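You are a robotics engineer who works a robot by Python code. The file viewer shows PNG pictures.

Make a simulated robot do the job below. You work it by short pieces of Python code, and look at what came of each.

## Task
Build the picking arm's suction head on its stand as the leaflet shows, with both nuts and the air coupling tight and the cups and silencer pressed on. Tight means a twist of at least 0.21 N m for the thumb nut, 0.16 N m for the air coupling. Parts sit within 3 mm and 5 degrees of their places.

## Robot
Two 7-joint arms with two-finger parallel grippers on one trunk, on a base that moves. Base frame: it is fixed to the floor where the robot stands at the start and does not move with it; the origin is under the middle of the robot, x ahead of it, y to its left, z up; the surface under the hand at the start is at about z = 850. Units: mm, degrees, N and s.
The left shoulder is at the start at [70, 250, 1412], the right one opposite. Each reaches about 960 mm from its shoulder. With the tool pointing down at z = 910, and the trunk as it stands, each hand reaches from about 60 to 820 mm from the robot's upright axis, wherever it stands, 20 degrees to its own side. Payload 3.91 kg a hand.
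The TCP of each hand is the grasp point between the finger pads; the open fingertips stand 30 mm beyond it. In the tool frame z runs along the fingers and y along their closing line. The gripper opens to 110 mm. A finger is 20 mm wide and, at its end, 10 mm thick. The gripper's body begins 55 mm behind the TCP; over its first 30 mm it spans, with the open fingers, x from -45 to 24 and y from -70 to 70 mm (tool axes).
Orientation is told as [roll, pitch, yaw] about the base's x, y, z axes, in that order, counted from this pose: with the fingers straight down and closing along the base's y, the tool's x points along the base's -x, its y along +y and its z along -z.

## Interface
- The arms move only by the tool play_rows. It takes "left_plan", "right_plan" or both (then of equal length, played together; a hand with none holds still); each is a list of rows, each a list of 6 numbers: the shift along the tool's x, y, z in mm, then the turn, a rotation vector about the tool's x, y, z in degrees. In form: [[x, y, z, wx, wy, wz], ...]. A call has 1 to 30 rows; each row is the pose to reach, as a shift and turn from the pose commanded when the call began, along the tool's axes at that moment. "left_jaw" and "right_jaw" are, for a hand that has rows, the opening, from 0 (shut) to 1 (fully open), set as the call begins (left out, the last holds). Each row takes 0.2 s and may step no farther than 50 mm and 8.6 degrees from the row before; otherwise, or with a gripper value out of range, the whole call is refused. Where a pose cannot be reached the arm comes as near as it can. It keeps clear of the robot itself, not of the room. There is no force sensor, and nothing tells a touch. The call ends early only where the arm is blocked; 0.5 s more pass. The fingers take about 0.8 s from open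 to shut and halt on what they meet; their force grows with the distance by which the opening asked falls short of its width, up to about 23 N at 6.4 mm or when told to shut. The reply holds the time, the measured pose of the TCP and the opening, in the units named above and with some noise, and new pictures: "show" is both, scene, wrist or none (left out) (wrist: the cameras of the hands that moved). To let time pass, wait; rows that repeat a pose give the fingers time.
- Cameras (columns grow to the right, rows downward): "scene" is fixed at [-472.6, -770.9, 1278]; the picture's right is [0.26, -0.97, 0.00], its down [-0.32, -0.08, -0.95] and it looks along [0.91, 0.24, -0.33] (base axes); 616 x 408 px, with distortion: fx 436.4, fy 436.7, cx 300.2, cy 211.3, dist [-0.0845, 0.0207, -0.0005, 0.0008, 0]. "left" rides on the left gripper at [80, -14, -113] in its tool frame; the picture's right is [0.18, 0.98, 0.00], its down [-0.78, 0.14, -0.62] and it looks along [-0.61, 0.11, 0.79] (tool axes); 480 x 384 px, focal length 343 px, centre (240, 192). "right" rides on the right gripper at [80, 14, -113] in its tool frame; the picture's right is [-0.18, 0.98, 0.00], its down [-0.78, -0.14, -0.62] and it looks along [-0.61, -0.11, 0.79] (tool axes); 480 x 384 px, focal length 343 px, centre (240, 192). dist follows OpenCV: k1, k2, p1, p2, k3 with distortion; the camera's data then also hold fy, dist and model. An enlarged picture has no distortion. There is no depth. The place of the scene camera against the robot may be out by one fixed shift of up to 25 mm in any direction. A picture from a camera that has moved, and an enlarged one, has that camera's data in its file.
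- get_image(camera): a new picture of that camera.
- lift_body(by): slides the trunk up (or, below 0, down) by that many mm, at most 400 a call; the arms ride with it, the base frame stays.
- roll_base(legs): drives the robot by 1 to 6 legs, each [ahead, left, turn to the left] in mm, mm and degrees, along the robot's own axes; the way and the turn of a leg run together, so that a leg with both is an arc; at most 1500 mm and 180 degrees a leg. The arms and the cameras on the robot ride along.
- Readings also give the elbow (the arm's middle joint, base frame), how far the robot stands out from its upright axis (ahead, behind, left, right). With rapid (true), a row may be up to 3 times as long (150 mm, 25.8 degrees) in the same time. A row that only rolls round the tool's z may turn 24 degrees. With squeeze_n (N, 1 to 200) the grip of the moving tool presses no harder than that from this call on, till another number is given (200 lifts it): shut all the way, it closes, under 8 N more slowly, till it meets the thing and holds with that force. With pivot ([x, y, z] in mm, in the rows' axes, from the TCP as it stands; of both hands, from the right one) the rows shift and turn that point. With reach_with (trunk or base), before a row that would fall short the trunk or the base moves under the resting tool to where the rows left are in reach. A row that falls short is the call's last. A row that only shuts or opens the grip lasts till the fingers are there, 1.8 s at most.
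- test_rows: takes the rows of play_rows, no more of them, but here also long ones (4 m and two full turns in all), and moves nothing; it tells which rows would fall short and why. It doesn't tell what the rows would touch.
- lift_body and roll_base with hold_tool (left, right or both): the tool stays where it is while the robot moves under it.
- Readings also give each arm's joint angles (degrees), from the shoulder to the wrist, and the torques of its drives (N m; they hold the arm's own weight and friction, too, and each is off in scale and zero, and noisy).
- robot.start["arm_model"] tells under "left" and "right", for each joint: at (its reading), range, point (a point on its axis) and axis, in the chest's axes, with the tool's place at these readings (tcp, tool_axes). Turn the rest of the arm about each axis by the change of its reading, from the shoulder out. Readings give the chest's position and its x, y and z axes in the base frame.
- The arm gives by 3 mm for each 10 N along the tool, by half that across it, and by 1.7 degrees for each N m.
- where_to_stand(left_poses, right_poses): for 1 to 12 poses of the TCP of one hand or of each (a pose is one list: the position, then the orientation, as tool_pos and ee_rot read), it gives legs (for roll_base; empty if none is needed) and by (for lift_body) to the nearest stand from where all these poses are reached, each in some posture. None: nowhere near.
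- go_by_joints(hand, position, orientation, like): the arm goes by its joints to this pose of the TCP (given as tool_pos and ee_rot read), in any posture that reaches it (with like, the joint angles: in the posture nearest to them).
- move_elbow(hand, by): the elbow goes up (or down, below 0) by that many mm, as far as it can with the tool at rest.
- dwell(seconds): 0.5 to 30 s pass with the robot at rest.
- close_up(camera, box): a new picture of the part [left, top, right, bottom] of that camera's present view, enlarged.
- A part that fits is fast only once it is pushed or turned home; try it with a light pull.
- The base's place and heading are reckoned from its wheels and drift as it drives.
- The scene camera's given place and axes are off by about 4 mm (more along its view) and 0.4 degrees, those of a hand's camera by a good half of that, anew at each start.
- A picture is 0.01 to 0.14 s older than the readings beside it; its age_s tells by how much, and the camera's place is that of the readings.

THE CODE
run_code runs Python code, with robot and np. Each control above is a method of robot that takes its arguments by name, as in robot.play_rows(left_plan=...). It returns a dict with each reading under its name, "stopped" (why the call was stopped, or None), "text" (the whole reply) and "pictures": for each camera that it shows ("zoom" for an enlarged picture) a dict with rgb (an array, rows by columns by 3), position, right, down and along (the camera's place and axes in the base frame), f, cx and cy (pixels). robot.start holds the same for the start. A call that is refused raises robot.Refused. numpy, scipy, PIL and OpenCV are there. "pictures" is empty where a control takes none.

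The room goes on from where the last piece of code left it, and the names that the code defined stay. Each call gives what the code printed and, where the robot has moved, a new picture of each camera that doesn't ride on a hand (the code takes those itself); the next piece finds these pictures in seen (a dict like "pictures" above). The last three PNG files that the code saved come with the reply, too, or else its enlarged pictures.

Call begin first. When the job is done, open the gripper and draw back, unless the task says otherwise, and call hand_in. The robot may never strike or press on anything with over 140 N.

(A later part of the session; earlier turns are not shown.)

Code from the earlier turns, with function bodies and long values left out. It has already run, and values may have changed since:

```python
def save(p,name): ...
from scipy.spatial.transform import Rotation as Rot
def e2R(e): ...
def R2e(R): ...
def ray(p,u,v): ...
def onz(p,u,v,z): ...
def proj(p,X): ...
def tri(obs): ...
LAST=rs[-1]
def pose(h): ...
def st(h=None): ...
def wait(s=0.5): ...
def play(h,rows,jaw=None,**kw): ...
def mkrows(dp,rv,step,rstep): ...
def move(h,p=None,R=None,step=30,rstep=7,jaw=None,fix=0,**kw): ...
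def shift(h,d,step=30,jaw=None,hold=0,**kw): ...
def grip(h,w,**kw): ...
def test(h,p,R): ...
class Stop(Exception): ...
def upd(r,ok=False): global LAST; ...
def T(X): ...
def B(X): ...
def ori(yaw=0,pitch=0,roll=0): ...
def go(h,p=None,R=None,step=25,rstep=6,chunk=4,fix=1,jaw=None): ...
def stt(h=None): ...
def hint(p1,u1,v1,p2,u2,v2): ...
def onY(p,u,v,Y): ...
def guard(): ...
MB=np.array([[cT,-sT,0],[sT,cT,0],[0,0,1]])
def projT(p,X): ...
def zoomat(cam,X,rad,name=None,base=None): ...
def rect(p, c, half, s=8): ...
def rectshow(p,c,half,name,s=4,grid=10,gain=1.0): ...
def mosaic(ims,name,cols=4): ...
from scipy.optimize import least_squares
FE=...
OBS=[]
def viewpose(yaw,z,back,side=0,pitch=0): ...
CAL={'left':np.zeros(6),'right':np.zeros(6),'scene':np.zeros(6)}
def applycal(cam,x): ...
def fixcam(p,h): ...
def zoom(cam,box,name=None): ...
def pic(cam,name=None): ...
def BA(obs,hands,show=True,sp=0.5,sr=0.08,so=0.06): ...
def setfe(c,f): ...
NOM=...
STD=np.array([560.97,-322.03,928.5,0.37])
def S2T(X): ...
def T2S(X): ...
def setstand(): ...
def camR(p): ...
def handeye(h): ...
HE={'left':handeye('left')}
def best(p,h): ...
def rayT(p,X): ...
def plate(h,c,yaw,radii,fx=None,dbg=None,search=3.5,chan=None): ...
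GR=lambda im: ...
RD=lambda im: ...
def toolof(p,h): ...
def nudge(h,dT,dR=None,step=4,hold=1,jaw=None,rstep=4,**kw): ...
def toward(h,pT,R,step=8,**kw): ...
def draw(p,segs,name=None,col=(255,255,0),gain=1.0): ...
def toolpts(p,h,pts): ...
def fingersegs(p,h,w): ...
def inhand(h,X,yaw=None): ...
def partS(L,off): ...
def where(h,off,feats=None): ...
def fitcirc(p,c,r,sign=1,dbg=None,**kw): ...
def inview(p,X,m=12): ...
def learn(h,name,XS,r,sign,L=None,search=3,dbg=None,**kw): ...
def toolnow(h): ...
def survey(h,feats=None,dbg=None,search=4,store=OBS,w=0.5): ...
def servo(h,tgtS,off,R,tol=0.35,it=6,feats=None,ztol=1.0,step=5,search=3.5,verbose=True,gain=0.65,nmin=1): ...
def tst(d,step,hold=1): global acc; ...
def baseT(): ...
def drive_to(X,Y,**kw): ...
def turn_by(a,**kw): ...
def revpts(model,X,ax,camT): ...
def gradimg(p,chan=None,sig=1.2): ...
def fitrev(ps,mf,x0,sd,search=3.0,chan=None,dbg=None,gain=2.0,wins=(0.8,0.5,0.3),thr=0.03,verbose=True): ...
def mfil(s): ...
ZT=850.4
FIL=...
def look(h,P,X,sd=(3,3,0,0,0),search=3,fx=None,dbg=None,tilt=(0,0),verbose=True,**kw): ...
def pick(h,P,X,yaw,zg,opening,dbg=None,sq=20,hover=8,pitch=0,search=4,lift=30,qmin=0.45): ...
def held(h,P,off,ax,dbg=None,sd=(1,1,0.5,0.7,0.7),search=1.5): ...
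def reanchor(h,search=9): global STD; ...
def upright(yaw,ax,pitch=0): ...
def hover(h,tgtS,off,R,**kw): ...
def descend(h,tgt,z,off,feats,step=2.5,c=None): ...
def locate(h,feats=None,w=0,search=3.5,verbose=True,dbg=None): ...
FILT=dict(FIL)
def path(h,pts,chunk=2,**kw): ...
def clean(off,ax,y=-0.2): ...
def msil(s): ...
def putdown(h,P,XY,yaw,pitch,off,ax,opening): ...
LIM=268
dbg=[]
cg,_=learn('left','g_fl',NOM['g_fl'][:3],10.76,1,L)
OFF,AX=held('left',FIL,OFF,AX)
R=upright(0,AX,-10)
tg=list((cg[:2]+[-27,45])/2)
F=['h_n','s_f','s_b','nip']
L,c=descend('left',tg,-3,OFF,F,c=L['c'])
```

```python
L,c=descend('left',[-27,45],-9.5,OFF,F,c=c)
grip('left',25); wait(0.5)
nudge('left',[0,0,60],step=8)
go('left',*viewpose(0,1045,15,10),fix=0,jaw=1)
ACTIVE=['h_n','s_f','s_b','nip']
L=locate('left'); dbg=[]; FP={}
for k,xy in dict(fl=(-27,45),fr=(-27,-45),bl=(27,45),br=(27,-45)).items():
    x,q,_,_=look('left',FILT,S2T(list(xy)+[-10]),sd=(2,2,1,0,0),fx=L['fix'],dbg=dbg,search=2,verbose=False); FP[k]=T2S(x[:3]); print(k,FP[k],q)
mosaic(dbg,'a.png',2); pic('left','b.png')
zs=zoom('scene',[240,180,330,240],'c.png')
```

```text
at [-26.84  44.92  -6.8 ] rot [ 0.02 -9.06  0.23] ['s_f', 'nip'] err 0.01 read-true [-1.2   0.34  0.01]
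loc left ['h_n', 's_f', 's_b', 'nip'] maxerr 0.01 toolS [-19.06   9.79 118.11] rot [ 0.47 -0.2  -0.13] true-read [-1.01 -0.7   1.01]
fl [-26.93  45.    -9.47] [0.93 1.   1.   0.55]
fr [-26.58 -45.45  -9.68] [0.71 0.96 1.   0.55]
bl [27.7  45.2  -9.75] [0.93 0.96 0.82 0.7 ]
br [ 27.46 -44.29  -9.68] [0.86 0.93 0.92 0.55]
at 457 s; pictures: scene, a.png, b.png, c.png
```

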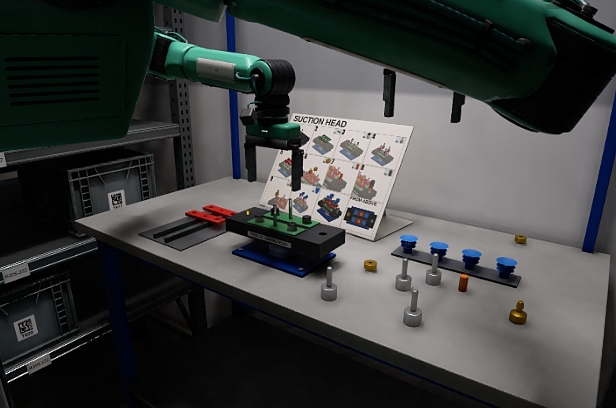

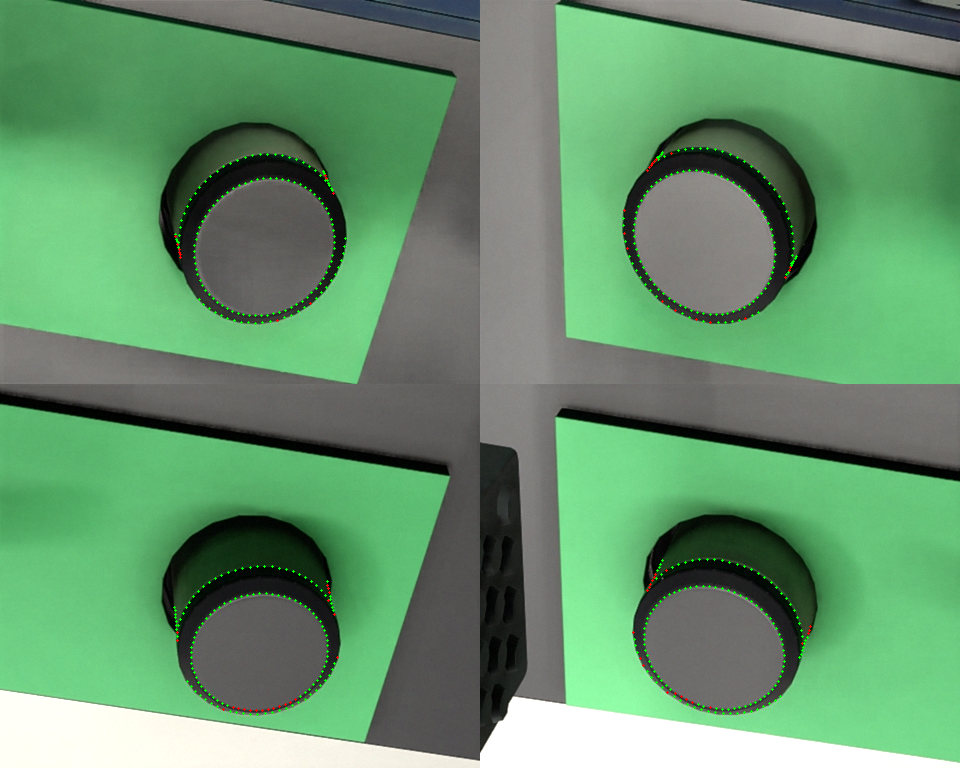

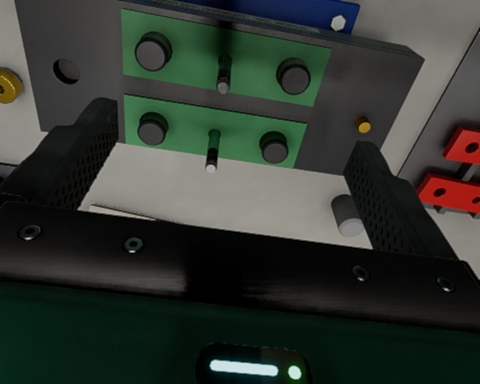

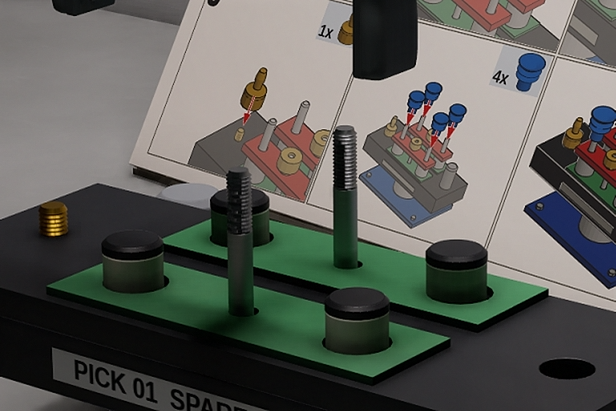

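```python
dbg=[]
for k in FP: learn('left','f_'+k,FP[k]+[0,0,27.9] if False else [FP[k][0],FP[k][1],18.2],8.2,0,L,dbg=dbg,rtol=0.06)
mosaic(dbg,'a.png')
path('left',[(600,-200,1150,0),(690,-60,1230,0)])
drive_to(50,-262,hold_tool='both'); stt(); guard()
for i in range(2):
    turn_by(12.5,hold_tool='both'); stt(); print(baseT()); guard()
path('right',[(560,-480,1150,0),(540,-330,1060,0)])
pic('right','b.png');
```

```text
f_fl [-26.85  45.04  18.2 ] r 8.24 q 1.00
f_fr [-26.57 -45.45  18.2 ] r 8.23 q 1.00
f_bl [27.68 45.18 18.2 ] r 8.27 q 1.00
f_br [ 27.46 -44.29  18.2 ] r 8.26 q 1.00
(600, -200, 1150, 0) elb [ 507.  160. 1350.] q [82.0, 53.0, -87.0, 118.0, -96.0, 89.0, -101.0]
(690, -60, 1230, 0) elb [ 451.  226. 1382.] q [91.0, 66.0, -84.0, 105.0, -88.0, 96.0, -126.0]
left T [ 689.6   -61.93 1230.8 ] [0.2 0.  0. ] w 109.5 q [90.6, 62.1, -83.9, 104.5, -88.2, 96.3, -122.5] elbT [ 470.  240. 1382.]
right T [ 596.34 -601.79 1201.  ] [-0.1  0.2 -0.3] w 110.0 q [68.8, 33.6, -57.2, 96.4, 73.5, -111.7, 39.8] elbT [ 309. -808. 1264.]
left T [ 689.71  -62.21 1231.1 ] [ 0.2  0.1 -0.1] w 109.5 q [90.2, 42.3, -83.5, 93.7, -89.7, 96.6, -126.2] elbT [ 452.  224. 1381.]
right T [ 596.42 -602.29 1201.3 ] [0.  0.1 0. ] w 110.0 q [61.8, 52.1, -50.0, 107.4, 77.9, -110.6, 44.6] elbT [ 331. -832. 1268.]
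[  51.67 -264.39   -2.5 ]
left T [ 689.17  -64.68 1229.8 ] [ 0.2  0.  -0.4] w 109.5 q [90.6, 23.0, -83.9, 80.8, -90.8, 96.4, -132.4] elbT [ 422.  194. 1383.]
right T [ 593.4  -605.83 1200.9 ] [-0.2 -0.1 -0.2] w 110.0 q [51.6, 74.4, -43.0, 116.5, 85.2, -102.6, 47.4] elbT [ 324. -854. 1311.]
[  48.58 -264.74    9.8 ]
(560, -480, 1150, 0) elb [ 392. -800. 1252.] q [50.0, 60.0, -49.0, 124.0, 78.0, -105.0, 66.0]
(540, -330, 1060, 0) elb [ 455. -684. 1180.] q [51.0, 38.0, -65.0, 119.0, 63.0, -103.0, 80.0]
at 478 s; pictures: scene, a.png, b.png
```

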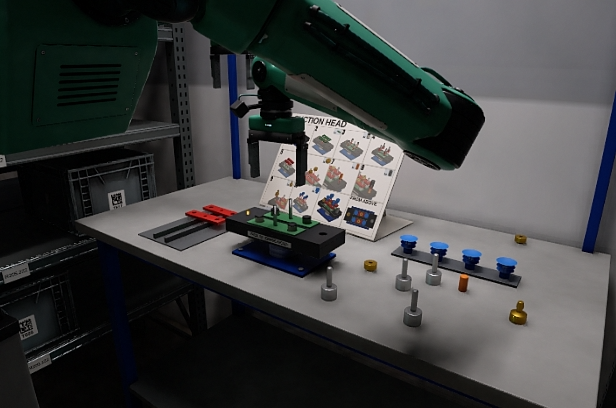

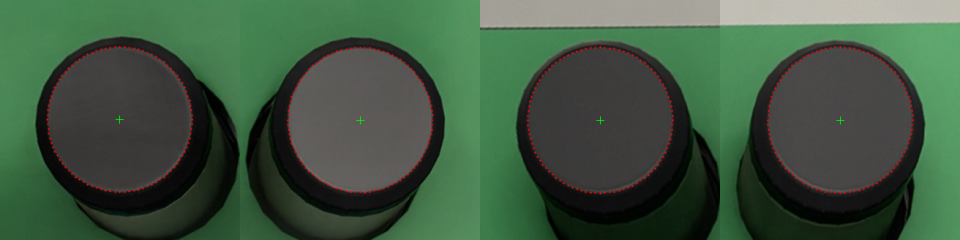

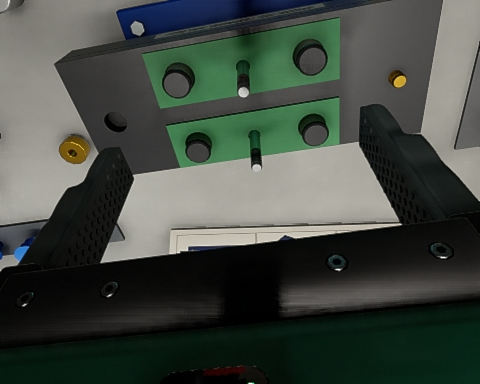

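```python
upd(robot.move_elbow(hand='right',by=170)); stt('right')
for k in ('f_fl','f_fr','f_bl','f_br'): NOM[k][4]=0; NOM[k][3]=8.25
setstand()
ACTIVE=['h_n','s_f','s_b','nip','f_fl','f_fr','f_bl','f_br']
OB2=[]
def BA2(obs,h,show=True,sp=0.7,sr=0.07,so=0.05):
    vs=sorted({o['t'] for o in obs}); iv=np.array([vs.index(o['t']) for o in obs]); XY=np.array([o['xy'] for o in obs]); XS=np.array([NOM[o['k']][:3] for o in obs])
    cams=[obs[list(iv).index(i)] for i in range(len(vs))]
    RC0=Rot.from_matrix(np.array([camR(c['cam']) for c in cams])).as_matrix()
    m=np.mean([c['tR'].T@(c['cam']['position']-c['tp']) for c in cams],0)
    P0=np.array([0.5*(c['cam']['position']+c['tp']+c['tR']@m) for c in cams])
    def parts(x):
        N=x[10:].reshape(-1,6); P=P0+RC0@x[:3]+N[:,:3]@MB.T
        RC=Rot.from_rotvec(N[:,3:]@MB.T,degrees=True).as_matrix()@RC0@Rot.from_rotvec(x[3:6],degrees=True).as_matrix()
        X=(Rot.from_euler('z',x[9],degrees=True).apply(XS)+x[6:9])@MB.T
        d=np.einsum('nji,nj->ni',RC[iv],X-P[iv]); return d[:,:2]-XY*d[:,2:],N
    def f(x):
        r,N=parts(x); return np.concatenate([r.ravel()/so,(N/([sp*.75]*3+[sr]*3)).ravel(),x[:6]/([2.0]*3+[0.22]*3),[(x[8]-928.5)/0.7]])
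    s=least_squares(f,np.r_[CAL[h],STD,np.zeros(6*len(vs))],loss='soft_l1',f_scale=2); x=s.x; r,N=parts(x)
    if show:
        for i,v in enumerate(vs): print(v,(iv==i).sum(),N[i],'rms',np.sqrt((r[iv==i]**2).mean()).round(3))
        print('sd',np.sqrt(np.diag(np.linalg.inv(s.jac.T@s.jac)))[:10])
    print('cal',x[:6],'std',x[6:10]); return x[:6],x[6:10]
C0=STD[:2].copy()
for a in [(0,1050,15,-10),(0,1110,50,-40),(30,1045,15,-10)]:
    go('right',*viewpose(*a),chunk=3,fix=0); o=survey('right',ACTIVE,store=OB2,search=8)
    print(a,T(LAST['right_elbow']).round(),LAST['right_joint angles'][6],len(o),np.mean([v['c']-FE[k][:3] for k,v in o.items()],0))
CAL['right'],STD=BA2(OB2,'right'); setstand()
for a in [(70,1050,15,-10),(90,1060,20,-40),(130,1050,15,-10),(170,1050,15,-10),(90,1050,20,30),(0,1060,65,-10,-20),(0,1060,-20,-10,20),(-40,1050,15,-10),(-70,1060,20,-10),(0,1060,18,-10)]:
    go('right',*viewpose(*a),chunk=4,fix=0); o=survey('right',ACTIVE,store=OB2,search=5)
    print(a,T(LAST['right_elbow']).round(),LAST['right_joint angles'][6],len(o),np.mean([v['c']-FE[k][:3] for k,v in o.items()],0))
CAL['right'],STD=BA2(OB2,'right'); setstand()
OBS+=OB2; HE['right']=handeye('right'); pic('right','a.png');
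```

```text
right T [ 539.6  -328.53 1058.5 ] [-0.1  0.   0.3] w 110.0 q [85.1, 40.6, -105.0, 118.7, 77.4, -76.0, 89.7] elbT [ 512. -687. 1344.]
(0, 1050, 15, -10) [ 510. -693. 1340.] 88.8 7 [-0.46 -3.52  0.  ]
(0, 1110, 50, -40) [ 490. -724. 1369.] 91.2 8 [-0.84 -4.94  0.  ]
(30, 1045, 15, -10) [ 511. -692. 1345.] 57.3 7 [ 0.86 -5.14  0.  ]
480.8 7 [-0.13 -0.32  0.39 -0.01 -0.01 -0.  ] rms 0.008
483.0 8 [ 0.1   0.38  0.32 -0.03 -0.01  0.08] rms 0.009
485.6 7 [ 0.03 -0.05 -0.75  0.04  0.01 -0.07] rms 0.018
sd [1.11 0.98 0.9  0.05 0.14 0.17 1.12 1.13 0.67 0.22]
cal [-0.23  0.15 -0.91 -0.33  0.05  0.01] std [ 562.3  -326.18  928.4    -0.12]
(70, 1050, 15, -10) [ 515. -690. 1354.] 16.2 6 [0.55 1.57 0.  ]
(90, 1060, 20, -40) [ 517. -684. 1370.] -9.6 6 [0.19 2.   0.  ]
(130, 1050, 15, -10) [ 524. -672. 1366.] -45.0 5 [-2.55  2.48  0.  ]
(170, 1050, 15, -10) [ 530. -659. 1374.] -83.7 8 [-2.44  2.12  0.  ]
(90, 1050, 20, 30) [ 514. -694. 1358.] 0.7 7 [-1.6   2.01  0.  ]
(0, 1060, 65, -10, -20) [ 503. -695. 1293.] 106.4 8 [1.02 0.26 0.  ]
(0, 1060, -20, -10, 20) [ 508. -677. 1299.] 71.0 7 [0.47 1.34 0.  ]
(-40, 1050, 15, -10) [ 507. -685. 1300.] 128.4 7 [-0.42 -1.01  0.  ]
(-70, 1060, 20, -10) [ 513. -676. 1289.] 158.9 7 [-2.48 -0.87  0.  ]
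(0, 1060, 18, -10) [ 504. -693. 1319.] 88.6 8 [0.51 0.59 0.  ]
480.8 7 [-0.08 -0.19  0.39 -0.02 -0.01  0.02] rms 0.008
483.0 8 [ 0.11  0.54  0.31 -0.03 -0.02  0.1 ] rms 0.009
485.6 7 [ 0.16  0.84 -0.75  0.05 -0.   -0.05] rms 0.018
488.3 6 [-0.75 -0.4   0.9  -0.   -0.02 -0.04] rms 0.021
489.9 6 [-0.36 -0.34 -0.32 -0.01  0.09  0.03] rms 0.056
492.8 5 [ 0.17  0.63 -0.34 -0.01 -0.03 -0.02] rms 0.025
495.3 8 [-0.28  0.16 -0.12 -0.03  0.05 -0.01] rms 0.031
500.2 7 [ 0.92 -0.26  0.17  0.04 -0.11 -0.01] rms 0.028
505.5 8 [ 0.15 -0.08 -0.5   0.04  0.01 -0.01] rms 0.018
509.0 7 [-0.1  -0.87 -0.42 -0.04  0.04  0.  ] rms 0.017
512.4 7 [-0.04  0.36  0.38  0.05  0.01 -0.01] rms 0.026
514.7 7 [ 0.44 -0.27  0.07  0.02 -0.02  0.05] rms 0.024
518.8 8 [-0.23 -0.02  0.35 -0.02 -0.02 -0.01] rms 0.01
sd [0.29 0.4  0.48 0.02 0.08 0.1  0.19 0.19 0.58 0.12]
cal [ 0.34 -1.17 -1.7  -0.31  0.    0.09] std [ 560.89 -325.5   928.38   -0.19]
[  81.95   15.6  -112.19] [0.55 0.82 0.69]
at 519 s; pictures: scene, a.png
```

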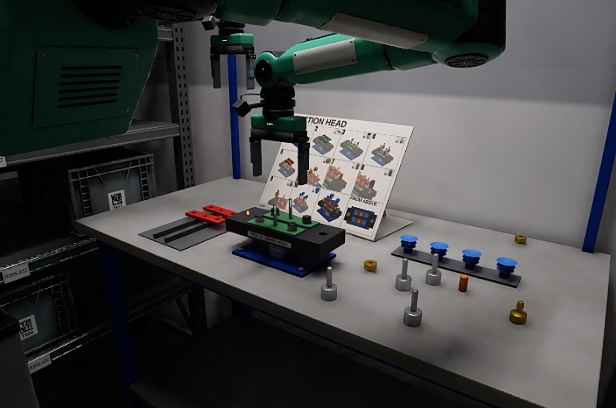

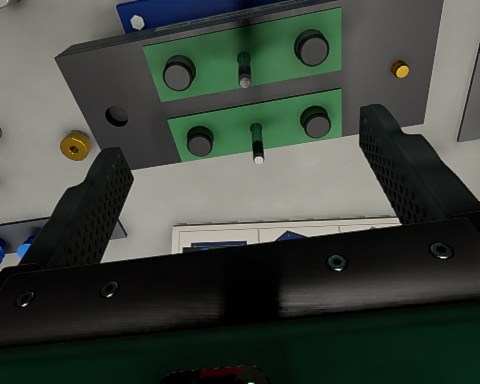

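```python
path('right',[(520,-450,1060,0),(500,-560,1060,0)])
p1=best(pic('right','a.png'),'right')
rectshow(p1,[590,-620,ZT],(190,240),'b.png',s=2.2,grid=40,gain=1.2)
zs=zoom('scene',[310,240,450,333],'c.png')
```

```text
(520, -450, 1060, 0) elb [ 424. -799. 1334.] q [81.0, 61.0, -101.0, 128.0, 75.0, -78.0, 78.0]
(500, -560, 1060, 0) elb [ 316. -866. 1355.] q [78.0, 80.0, -100.0, 130.0, 73.0, -75.0, 63.0]
at 523 s; pictures: scene, a.png, b.png, c.png
```

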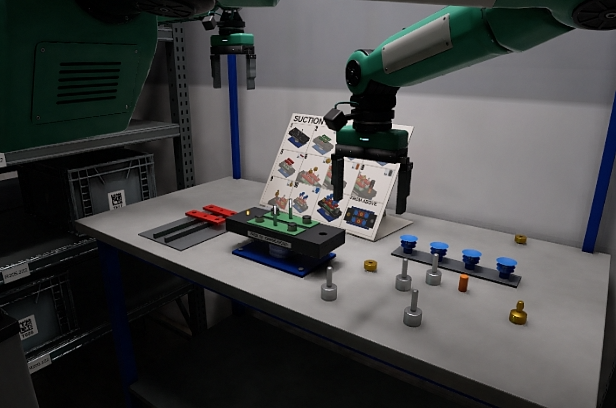

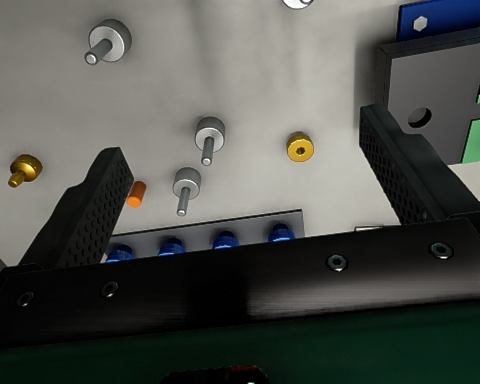

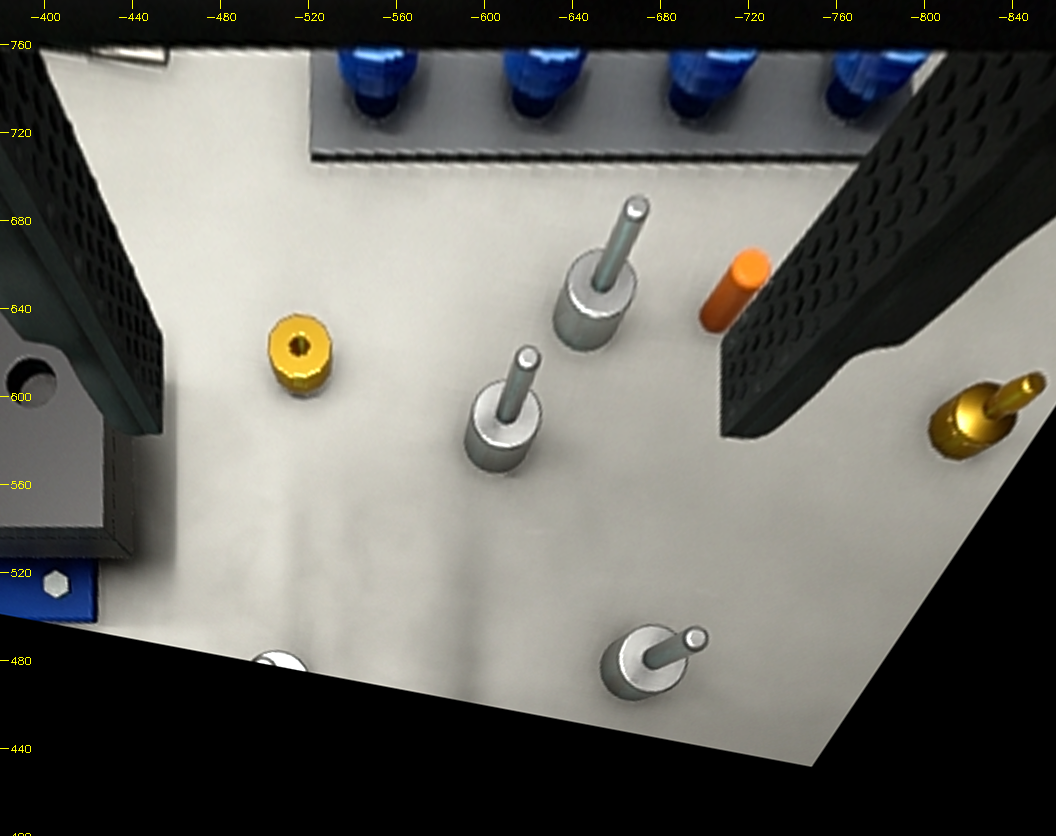

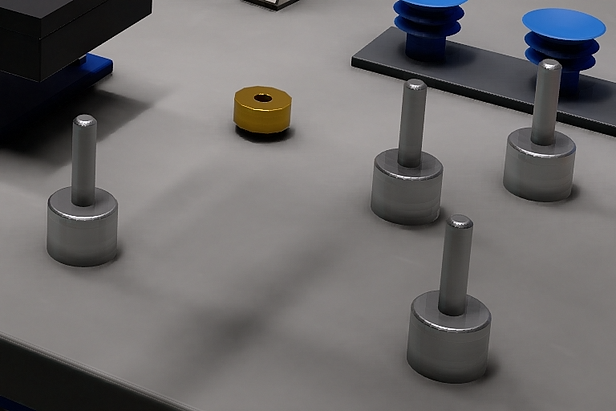

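```python
path('right',[(560,-560,1120,-30,-25),(600,-600,1140,-45,-55)])
q1=best(pic('right','a.png'),'right')
path('right',[(720,-640,1140,-55,-55)])
q2=best(pic('right','b.png'),'right')
```

```text
(560, -560, 1120, -30, -25) elb [ 338. -857. 1356.] q [80.0, 76.0, -95.0, 135.0, 53.0, -86.0, 103.0]
(600, -600, 1140, -45, -55) elb [ 381. -833. 1343.] q [81.0, 69.0, -103.0, 133.0, 25.0, -107.0, 120.0]
(720, -640, 1140, -55, -55) elb [ 418. -809. 1342.] q [82.0, 63.0, -99.0, 109.0, 31.0, -100.0, 115.0]
at 531 s; pictures: scene, a.png, b.png
```

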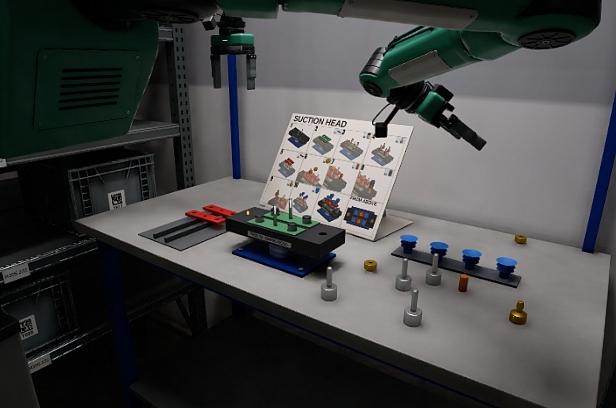

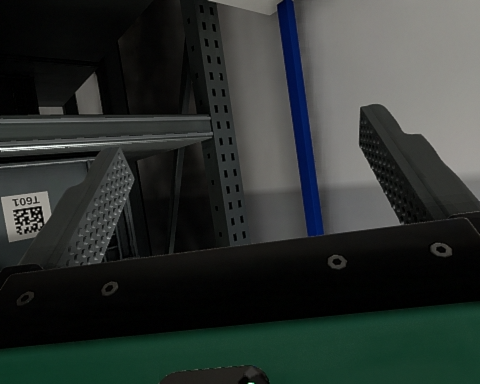

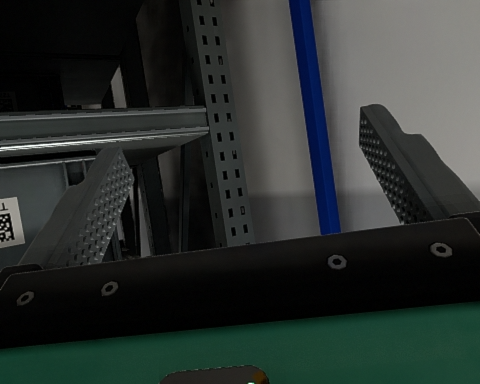

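```python
for a,b in (((210,115),(206,106)),((213,135),(209,130))):
    X,e=tri([(q1,*a),(q2,*b)]); print(T(X),e)
print(T(onz(q1,0,152,1066)),T(onz(q2,0,152,1066)))
path('right',[(620,-590,1100,-20,-25),(560,-595,1010,0,0),(560,-605,980,0,0)],jaw=45/110)
pH=best(zoomat('right',[579,-605,880],36,'a.png'),'right')
zs=zoom('scene',[375,250,445,297],'c.png')
```

```text
[  880.45 -1006.97  1023.32] [0.36, 0.36]
[  877.23 -1002.32  1061.  ] [0.7, 0.7]
[  556.   -1015.71  1066.  ] [  604.97 -1026.93  1066.  ]
(620, -590, 1100, -20, -25) elb [ 335. -858. 1353.] q [84.0, 77.0, -99.0, 124.0, 54.0, -75.0, 85.0]
(560, -595, 1010, 0, 0) elb [ 333. -859. 1340.] q [77.0, 77.0, -103.0, 117.0, 75.0, -68.0, 53.0]
(560, -605, 980, 0, 0) elb [ 339. -855. 1330.] q [74.0, 76.0, -104.0, 114.0, 73.0, -65.0, 53.0]
at 539 s; pictures: scene, a.png, c.png
```

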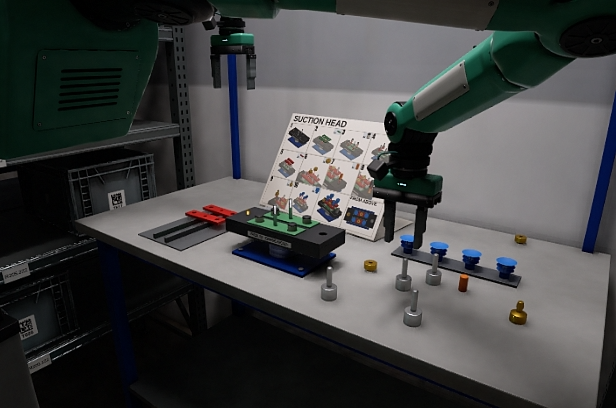

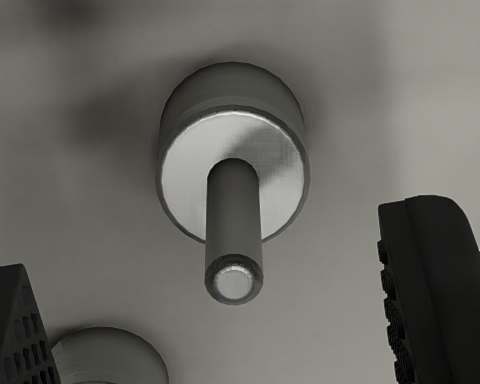

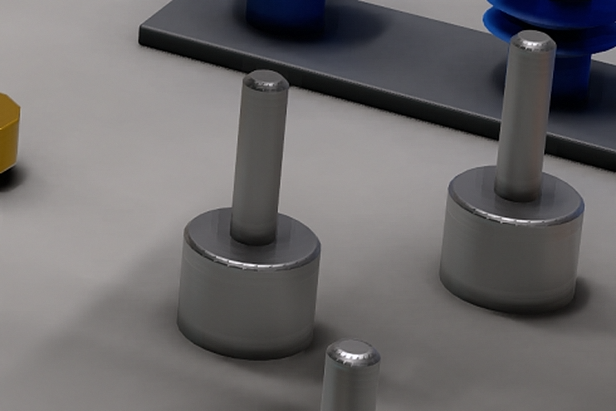

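```python
def guard():
    l=T(LAST['left_elbow']); r=T(LAST['right_elbow'])
    if l[1]>LIM: raise Stop('left elbow near rack %s'%l)
    if r[1]<-903: raise Stop('right elbow near rack %s'%r)
    for e in (l,r):
        if e[2]<1080 and e[0]>300: raise Stop('elbow low %s'%e)
def mhol(s):
    r,hb,rf,rs,H,rt=s
    return [('c',r,0.1,(-70,70),1),('c',rf,hb,(-140,140),0),('c',rs,hb,(-75,75),0),('c',rt,H,(-180,180),0),('s',r,3,hb-3,0),('s',rs,hb+5,H-4,0),('c',rs,H-1.5,(110,250),0)]
print(T(onz(pH,233,62,ZT)),T(onz(pH,233,112,872)),T(onz(pH,233,158,872)),[T(onz(pH,234,285,z)) for z in (905,910,915)])
dbg=[]; x,q=fitrev(pH,mhol,[579,-605,ZT,0,0,15,22,14,4.75,61,3.2],[3,3,0,0,0,1,3,1,.5,4,.5],dbg=dbg,wins=(2,1.2,0.8,0.5,0.3),gain=1.5)
path('right',[(570,-605,975,60,0)])
pH2=best(zoomat('right',[579,-605,880],38),'right')
x2,q=fitrev(pH2,mhol,x,[3,3,0,0,0,1,3,1,.5,4,.5],dbg=dbg,wins=(1.2,0.8,0.5,0.3),gain=1.5)
mosaic(dbg,'a.png')
```

```text
[ 564.7  -603.24  850.4 ] [ 566.2  -603.61  872.  ] [ 575.17 -605.2   872.  ] [array([ 583.74, -606.7 ,  905.  ]), array([ 580.9 , -606.23,  910.  ]), array([ 578.07, -605.76,  915.  ])]
fit [ 579.41 -606.01  850.4     0.      0.     15.06   22.45   13.77    4.81
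   61.33    3.17] q [1.   0.89 0.83 0.79 0.45 0.5  0.  ]
(570, -605, 975, 60, 0) elb [ 346. -851. 1337.] q [77.0, 74.0, -107.0, 112.0, 74.0, -64.0, -8.0]
fit [ 579.26 -606.31  850.4     0.      0.     14.97   22.74   13.76    4.95
   61.9     2.98] q [0.75 0.96 0.37 0.76 0.6  0.9  0.61]
at 543 s; pictures: scene, a.png
```

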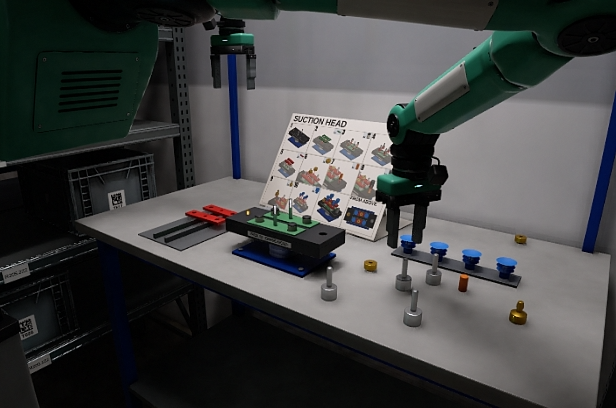

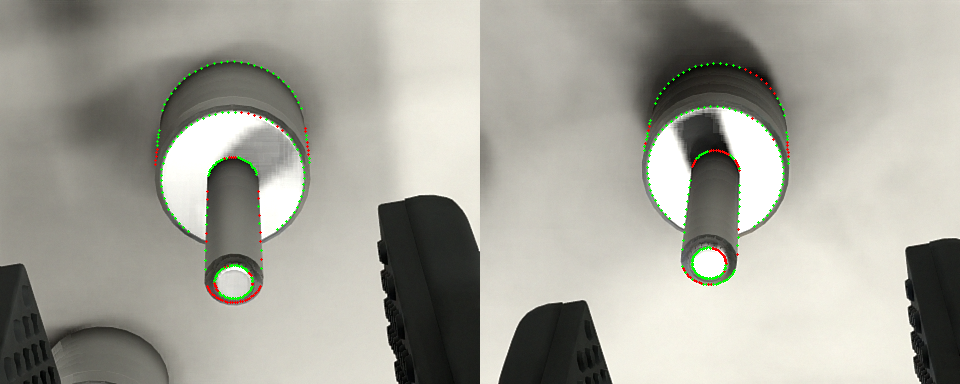

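```python
HOL=dict(m=lambda s:[('c',15,0.1,(-70,70),0),('c',13.77,22.5,(-140,140),0),('c',4.9,22.5,(-75,75),0),('c',3.05,61.7,(-180,180),0),('s',15,2,8,0),('s',4.92,28,57,0)],H=62,r=15,view=34)
dbg=[]; off,ax,OFF,AX=pick('right',HOL,x2[:3],30,8,42,dbg=dbg,hover=8,lift=40); stt('right'); mosaic(dbg,'a.png',3)
path('right',[(570,-560,1040,15),(560,-420,1050,0)])
```

```text
look [ 580.58 -606.03  850.4     0.      0.  ] q [0.89 0.79 0.2  0.56 0.75 0.9 ] rel [  1.17   1.29 -99.93]
look [ 580.03 -605.1   850.4     0.      0.  ] q [0.93 0.55 0.8  0.03 0.6  0.8 ] rel [ -0.1    0.08 -99.63]
look [ 580.23 -605.35  850.4     0.      0.  ] q [0.68 0.29 0.   0.26 0.2  0.55] rel [  1.13  -1.2  -38.84]
look [ 580.41 -605.9   850.4     0.      0.  ] q [0.04 0.27 0.   0.25 0.6  0.9 ] rel [ -0.37  -0.8  -37.04]
width 28.6
look [ 579.55 -604.2   850.32    0.      0.  ] q [0.89 0.45 0.2  0.29 0.55 0.55] rel [ -0.85  -0.04 -38.17]
held off [ 1.06  0.25 37.71] was [ 0.95  0.23 38.17] tilt [0.04 0.34] q [0.79 0.54 0.23 0.32 0.5  0.85]
right T [ 582.02 -604.15  928.1 ] [ 0.2 -0.4 29.8] w 28.6 q [72.9, 70.4, -108.5, 106.4, 72.7, -58.5, 21.7] elbT [ 366. -839. 1314.]
(570, -560, 1040, 15) elb [ 359. -849. 1343.] q [83.0, 73.0, -104.0, 119.0, 78.0, -73.0, 43.0]
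(560, -420, 1050, 0) elb [ 459. -764. 1334.] q [82.0, 54.0, -101.0, 120.0, 77.0, -77.0, 77.0]
at 558 s; pictures: scene, a.png
```

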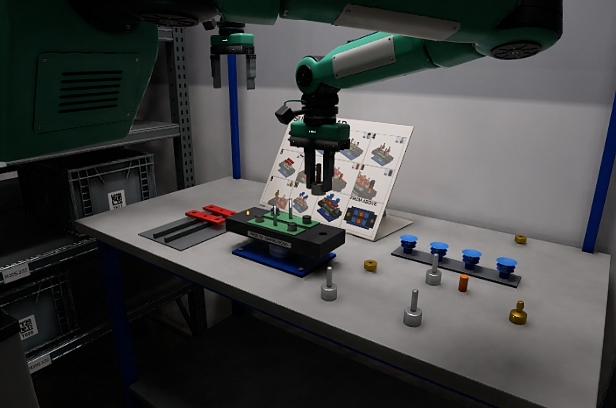

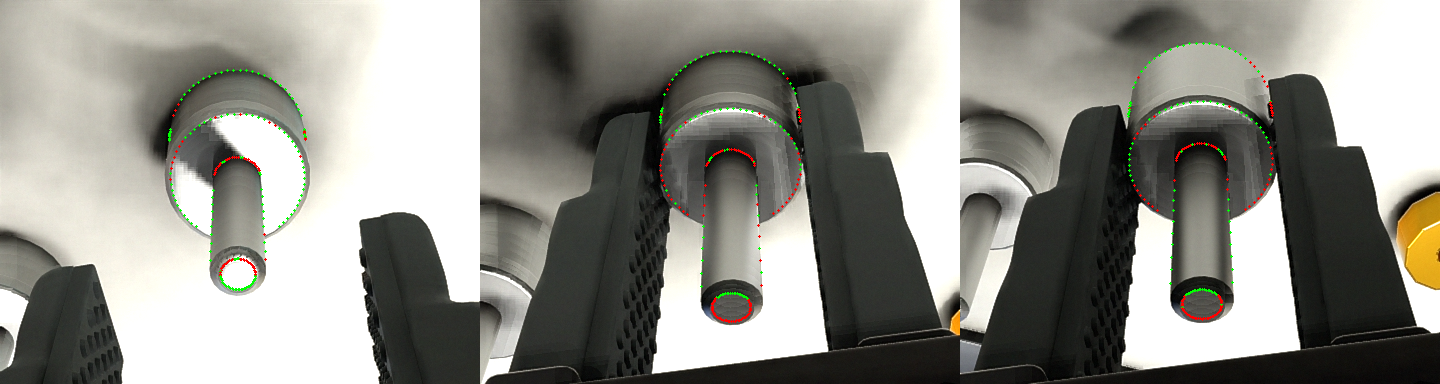

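```python
R=upright(0,ax); tg=[27.5,45.1]
hover('right',tg+[75],OFF,R,chunk=4); hover('right',tg+[35],OFF,R)
tp,tR=toolnow('right'); z=best(zoomat('right',tp+T(tR@OFF)+[0,0,31],35,'b.png'),'right'); tp,tR=toolof(z,'right')
def mhol2(s):
    hb,rf,rs,H,rt,hc=s
    return [('c',15,0.1,(-65,65),0),('c',rf,hb,(-140,140),0),('c',rt,H,(-180,180),0),('s',rs,28,57,0),('c',rs,hc,(-80,80),0),('c',15,hb-1.2,(100,150),0),('c',15,hb-1.2,(-150,-100),0)]
dbg=[]; a=T(tR@ax); t=np.degrees(np.arctan(a[:2]/a[2]))
x,q=fitrev(z,mhol2,list(tp+T(tR@OFF))+list(t)+[22.5,13.8,5,62,3.5,60.5],[1,1,0.3,0.2,0.2,1,.3,.2,1,.3,1],dbg=dbg,wins=(0.8,0.5,0.3),gain=1.5,search=1)
print(tR.T@B(x[:3]-tp)); mosaic(dbg,'a.png')
```

```text
fit [ 587.89 -280.3   962.3    -0.19    0.46   22.58   13.94    4.93   61.92
    3.49   60.41] q [0.96 0.64 0.92 0.8  0.72 0.4  1.  ]
[ 1.05  0.14 37.72]
at 561 s; pictures: scene, b.png, a.png
```

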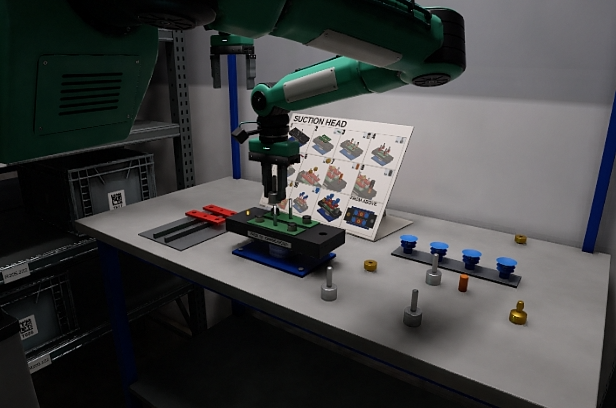

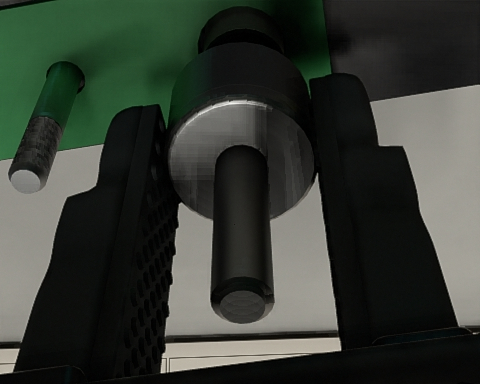

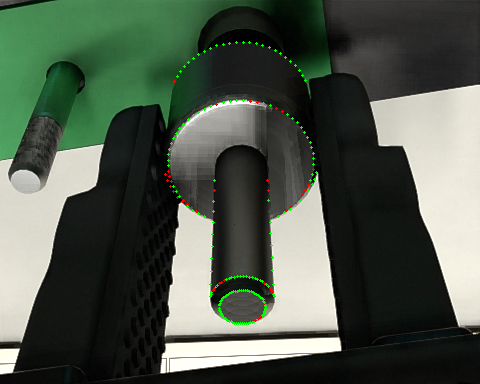

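```python
HOL['m']=lambda s:[('c',15,0.1,(-65,65),0),('c',13.95,22.55,(-140,140),0),('c',3.5,61.95,(-180,180),0),('s',4.94,28,57,0),('c',4.94,60.4,(-80,80),0)]
OFF,AX=held('right',HOL,OFF,ax,sd=(1,1,0.5,0.4,0.4))
F=['h_n','s_f','s_b','nip','f_fl','f_fr','f_br']
L=servo('right',tg+[21],OFF,R,feats=F,tol=0.5,it=4,nmin=2)
zoomat('right',S2T(tg+[30]),30,'a.png')
L,c=descend('right',tg,13,OFF,F,c=L['c'])
o2,a2=held('right',HOL,OFF,AX)
zs=zoom('scene',[240,175,330,235],'c.png')
```

```text
held off [ 1.01  0.13 37.9 ] was [ 1.06  0.25 37.71] tilt [-0.35  0.41] q [0.92 0.73 0.96 0.85 0.78]
 part [26.82 44.61 34.14] rot err [ 0.3   0.13 -0.15] ['s_f', 's_b', 'nip', 'f_fr', 'f_br'] maxerr 0.02
 part [26.61 44.04 19.61] rot err [ 0.11 -0.03  0.01] ['s_f', 's_b', 'nip', 'f_fl', 'f_br'] maxerr 0.09
 part [27.32 45.24 21.  ] rot err [ 0.13 -0.09  0.02] ['s_f', 's_b', 'nip', 'f_fl', 'f_br'] maxerr 0.08
 at [27.32 46.19 13.59] rot [ 0.15 -0.19  0.  ] ['s_f', 's_b', 'nip', 'f_fl', 'f_br'] err 0.12 read-true [ 0.05  0.1  -0.28]
held off [ 0.99  0.13 37.93] was [ 1.01  0.13 37.9 ] tilt [-0.36  0.39] q [0.92 0.7  0.88 0.85 0.69]
at 564 s; pictures: scene, a.png, c.png
```

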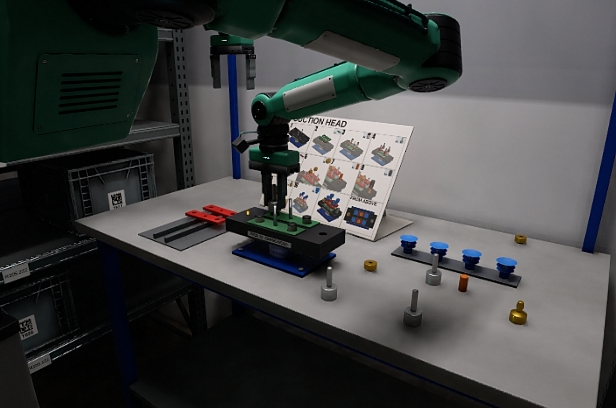

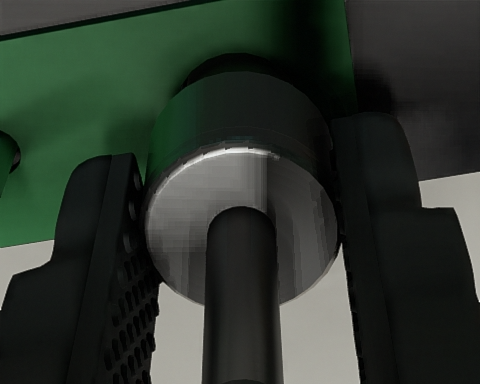

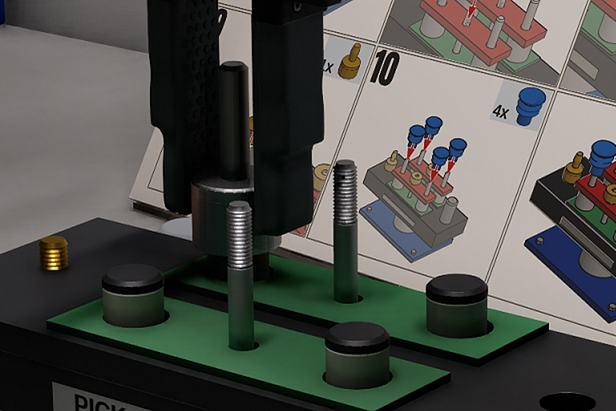

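```python
def seat_holder(name,nom,F):
    L=servo('right',nom+[4.2],OFF,R,feats=F,tol=0.45,it=4,nmin=2,ztol=1.2,step=3)
    grip('right',35); wait(0.5)
    nudge('right',[0,0,62],step=8)
    L=locate('right',F,verbose=False); dbg=[]
    x,q,_,_=look('right',HOL,S2T(nom+[3]),sd=(2,2,1,0,0),fx=L['fix'],dbg=dbg,search=2,verbose=False); HP[name]=T2S(x[:3]); print(name,HP[name],q)
    mosaic(dbg,'a.png')
HP={}
seat_holder('bl',[27,45],F)
zs=zoom('scene',[240,175,330,235],'c.png')
```

```text
part [27.32 46.19 13.59] rot err [ 0.09 -0.1  -0.  ] ['s_f', 's_b', 'nip', 'f_fl', 'f_br'] maxerr 0.12
 part [27.69 44.62  4.84] rot err [ 0.12 -0.06  0.  ] ['s_f', 's_b', 'nip', 'f_fl', 'f_br'] maxerr 0.13
 part [27.34 44.96  3.63] rot err [ 0.09 -0.06  0.01] ['s_f', 'nip', 'f_fl', 'f_br'] maxerr 0.05
bl [27.2  45.54  1.77] [0.92 0.93 0.42 1.   0.16]
at 569 s; pictures: scene, a.png, c.png
```

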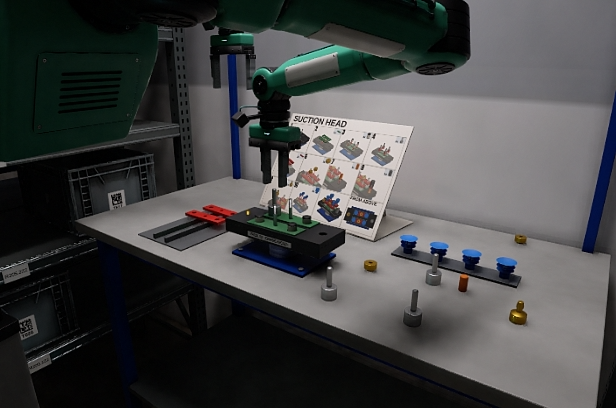

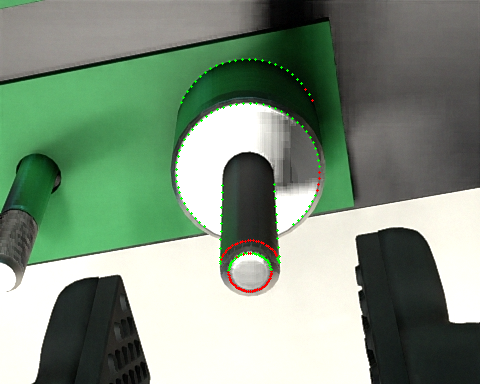

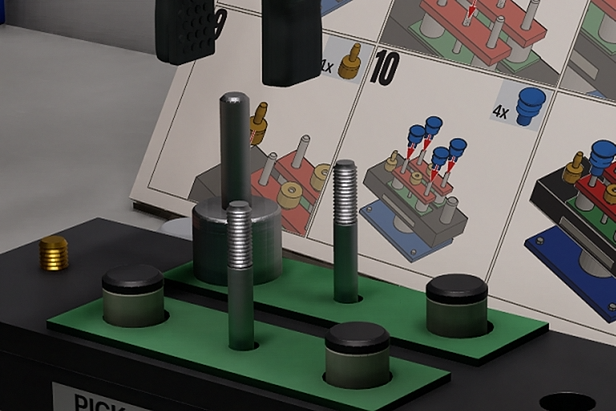

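```python
def do_holder(X,yaw,name,nom,F,via):
    global OFF,AX,R
    tp,_=toolnow('right')
    if tp[2]<1045: nudge('right',[0,0,1048-tp[2]],step=15)
    path('right',via,chunk=3,jaw=42/110)
    dbg=[]; off,ax,OFF,AX=pick('right',HOL,X+[ZT],yaw,8,42,dbg=dbg,hover=8,lift=40,qmin=0.35); mosaic(dbg,'b.png',3)
    tp,_=toolnow('right')
    path('right',[(tp[0],tp[1]+20,1030,yaw/2),(555,-440,1050,0)],chunk=3)
    R=upright(0,ax); tg=list((FP[name][:2]+nom)/2)
    hover('right',tg+[80],OFF,R,chunk=4); hover('right',tg+[33],OFF,R)
    OFF,AX=held('right',HOL,OFF,ax,sd=(1,1,0.5,0.4,0.4))
    L=servo('right',tg+[21],OFF,R,feats=F,tol=0.5,it=4,nmin=2)
    L,c=descend('right',tg,13,OFF,F,c=L['c'])
    o2,a2=held('right',HOL,OFF,AX)
    if c[2]>14.8 or np.linalg.norm(o2-OFF)>1.0: raise Stop('holder did not enter')
    seat_holder(name,nom,F)
    zoom('scene',[240,175,330,235],'c.png')
do_holder([635.5,-646],20,'br',[27,-45],['h_n','s_f','s_b','nip','f_fl','f_fr'],[(590,-450,1050,0),(625,-630,1010,20)])
```

```text
(590, -450, 1050, 0) elb [ 445. -785. 1332.] q [82.0, 58.0, -101.0, 116.0, 78.0, -76.0, 70.0]
(625, -630, 1010, 20) elb [ 356. -848. 1339.] q [78.0, 73.0, -101.0, 104.0, 81.0, -68.0, 22.0]
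look [ 633.98 -646.41  850.4     0.      0.  ] q [0.96 0.52 0.36 0.8  0.94] rel [ -1.17  -0.81 -99.19]
look [ 634.6  -645.38  850.4     0.      0.  ] q [0.96 0.68 0.83 0.7  0.94] rel [ -0.2    0.22 -39.12]
width 29.0
look [ 634.49 -645.48  850.51    0.      0.  ] q [0.58 0.62 0.81 0.9  0.94] rel [ -0.53   0.3  -38.92]
held off [ 0.35  0.25 38.88] was [ 0.36  0.6  38.92] tilt [0.07 0.17] q [0.96 0.46 0.71 0.9  0.84]
(np.float64(634.4382154316291), np.float64(-626.8427260703177), 1030, 10.0) elb [ 356. -847. 1342.] q [80.0, 73.0, -100.0, 104.0, 82.0, -71.0, 32.0]
(555, -440, 1050, 0) elb [ 435. -782. 1325.] q [79.0, 58.0, -99.0, 121.0, 75.0, -78.0, 75.0]
held off [ 0.31  0.24 38.99] was [ 0.35  0.25 38.88] tilt [0.06 0.15] q [0.96 0.61 0.83 0.9  0.72]
 part [ 26.27 -43.83  31.36] rot err [0.01 0.19 0.04] ['h_n', 'f_fr'] maxerr 0.06
 part [ 26.94 -44.58  21.3 ] rot err [0.05 0.06 0.03] ['h_n', 'f_fr'] maxerr 0.06
 at [ 27.43 -44.3   12.88] rot [-0.23 -0.1  -0.02] ['h_n', 'f_fr'] err 0.04 read-true [ 0.9  -0.14  1.04]
held off [ 0.3   0.25 39.  ] was [ 0.31  0.24 38.99] tilt [0.06 0.16] q [0.96 0.62 1.   0.85 0.75]
 part [ 27.42 -44.29  12.9 ] rot err [0.02 0.15 0.02] ['h_n', 'f_fr'] maxerr 0.04
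 part [ 27.35 -45.16   4.7 ] rot err [-0.    0.18  0.05] ['h_n', 's_f', 'f_fr'] maxerr 0.01
br [ 27.41 -45.63   2.99] [1.   0.55 0.68 0.95 0.81]
at 597 s; pictures: scene, b.png, a.png, c.png
```

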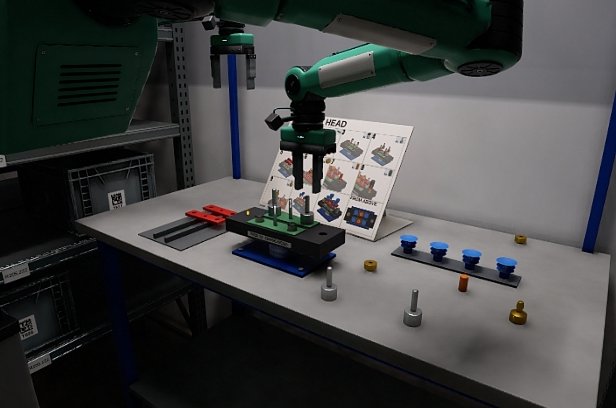

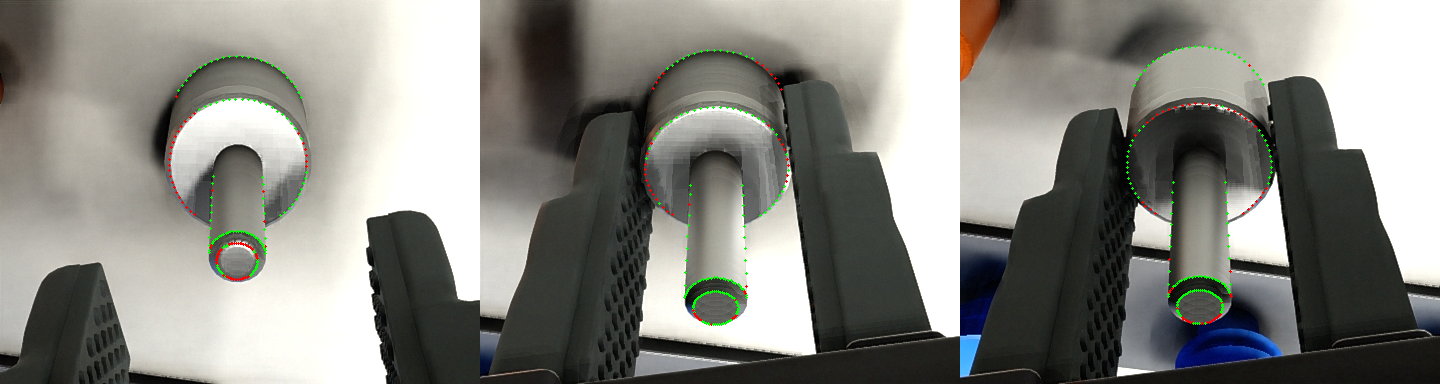

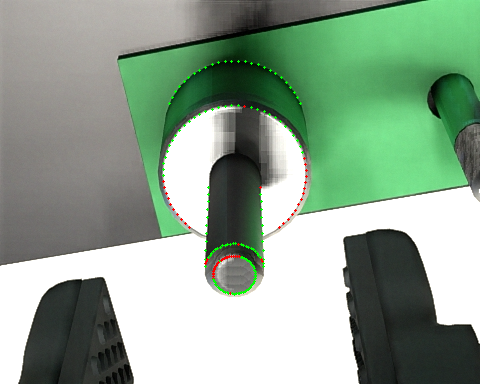

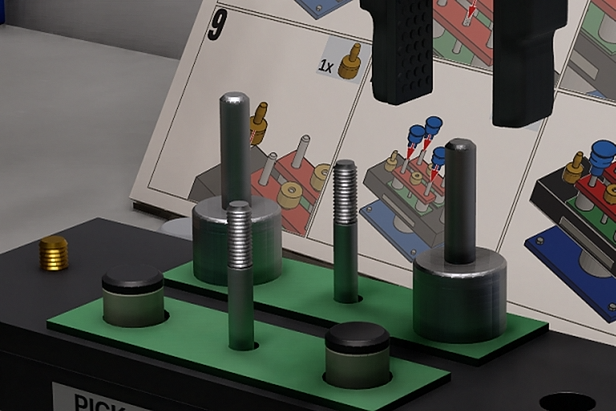

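```python
do_holder([460,-505.5],0,'fl',[-27,45],['h_n','s_f','s_b','nip','f_fr'],[(540,-440,1050,0),(465,-505,1000,0)])
```

```text
(540, -440, 1050, 0) elb [ 432. -785. 1324.] q [78.0, 58.0, -99.0, 124.0, 74.0, -78.0, 77.0]
(465, -505, 1000, 0) elb [ 368. -840. 1322.] q [70.0, 70.0, -103.0, 132.0, 62.0, -71.0, 77.0]
look [ 463.53 -508.14  850.4     0.      0.  ] q [0.12 0.09 0.32 0.5  0.16] rel [   2.46   -1.75 -100.37]
Traceback (most recent call last):
  File "code81", line 2, in <module>
    do_holder([460,-505.5],0,'fl',[-27,45],['h_n','s_f','s_b','nip','f_fr'],[(540,-440,1050,0),(465,-505,1000,0)])
    ~~~~~~~~~^^^^^^^^^^^^^^^^^^^^^^^^^^^^^^^^^^^^^^^^^^^^^^^^^^^^^^^^^^^^^^^^^^^^^^^^^^^^^^^^^^^^^^^^^^^^^^^^^^^^^
  File "code80", line 7, in do_holder
    dbg=[]; off,ax,OFF,AX=pick('right',HOL,X+[ZT],yaw,8,42,dbg=dbg,hover=8,lift=40,qmin=0.35); mosaic(dbg,'b.png',3)
                          ~~~~^^^^^^^^^^^^^^^^^^^^^^^^^^^^^^^^^^^^^^^^^^^^^^^^^^^^^^^^^^^^^^^
  File "code51", line 17, in pick
    if q.mean()<qmin: raise Stop('poor fit')
                      ^^^^^^^^^^^^^^^^^^^^^^
Stop: poor fit
at 602 s; pictures: scene, 1918_zoom.png
```

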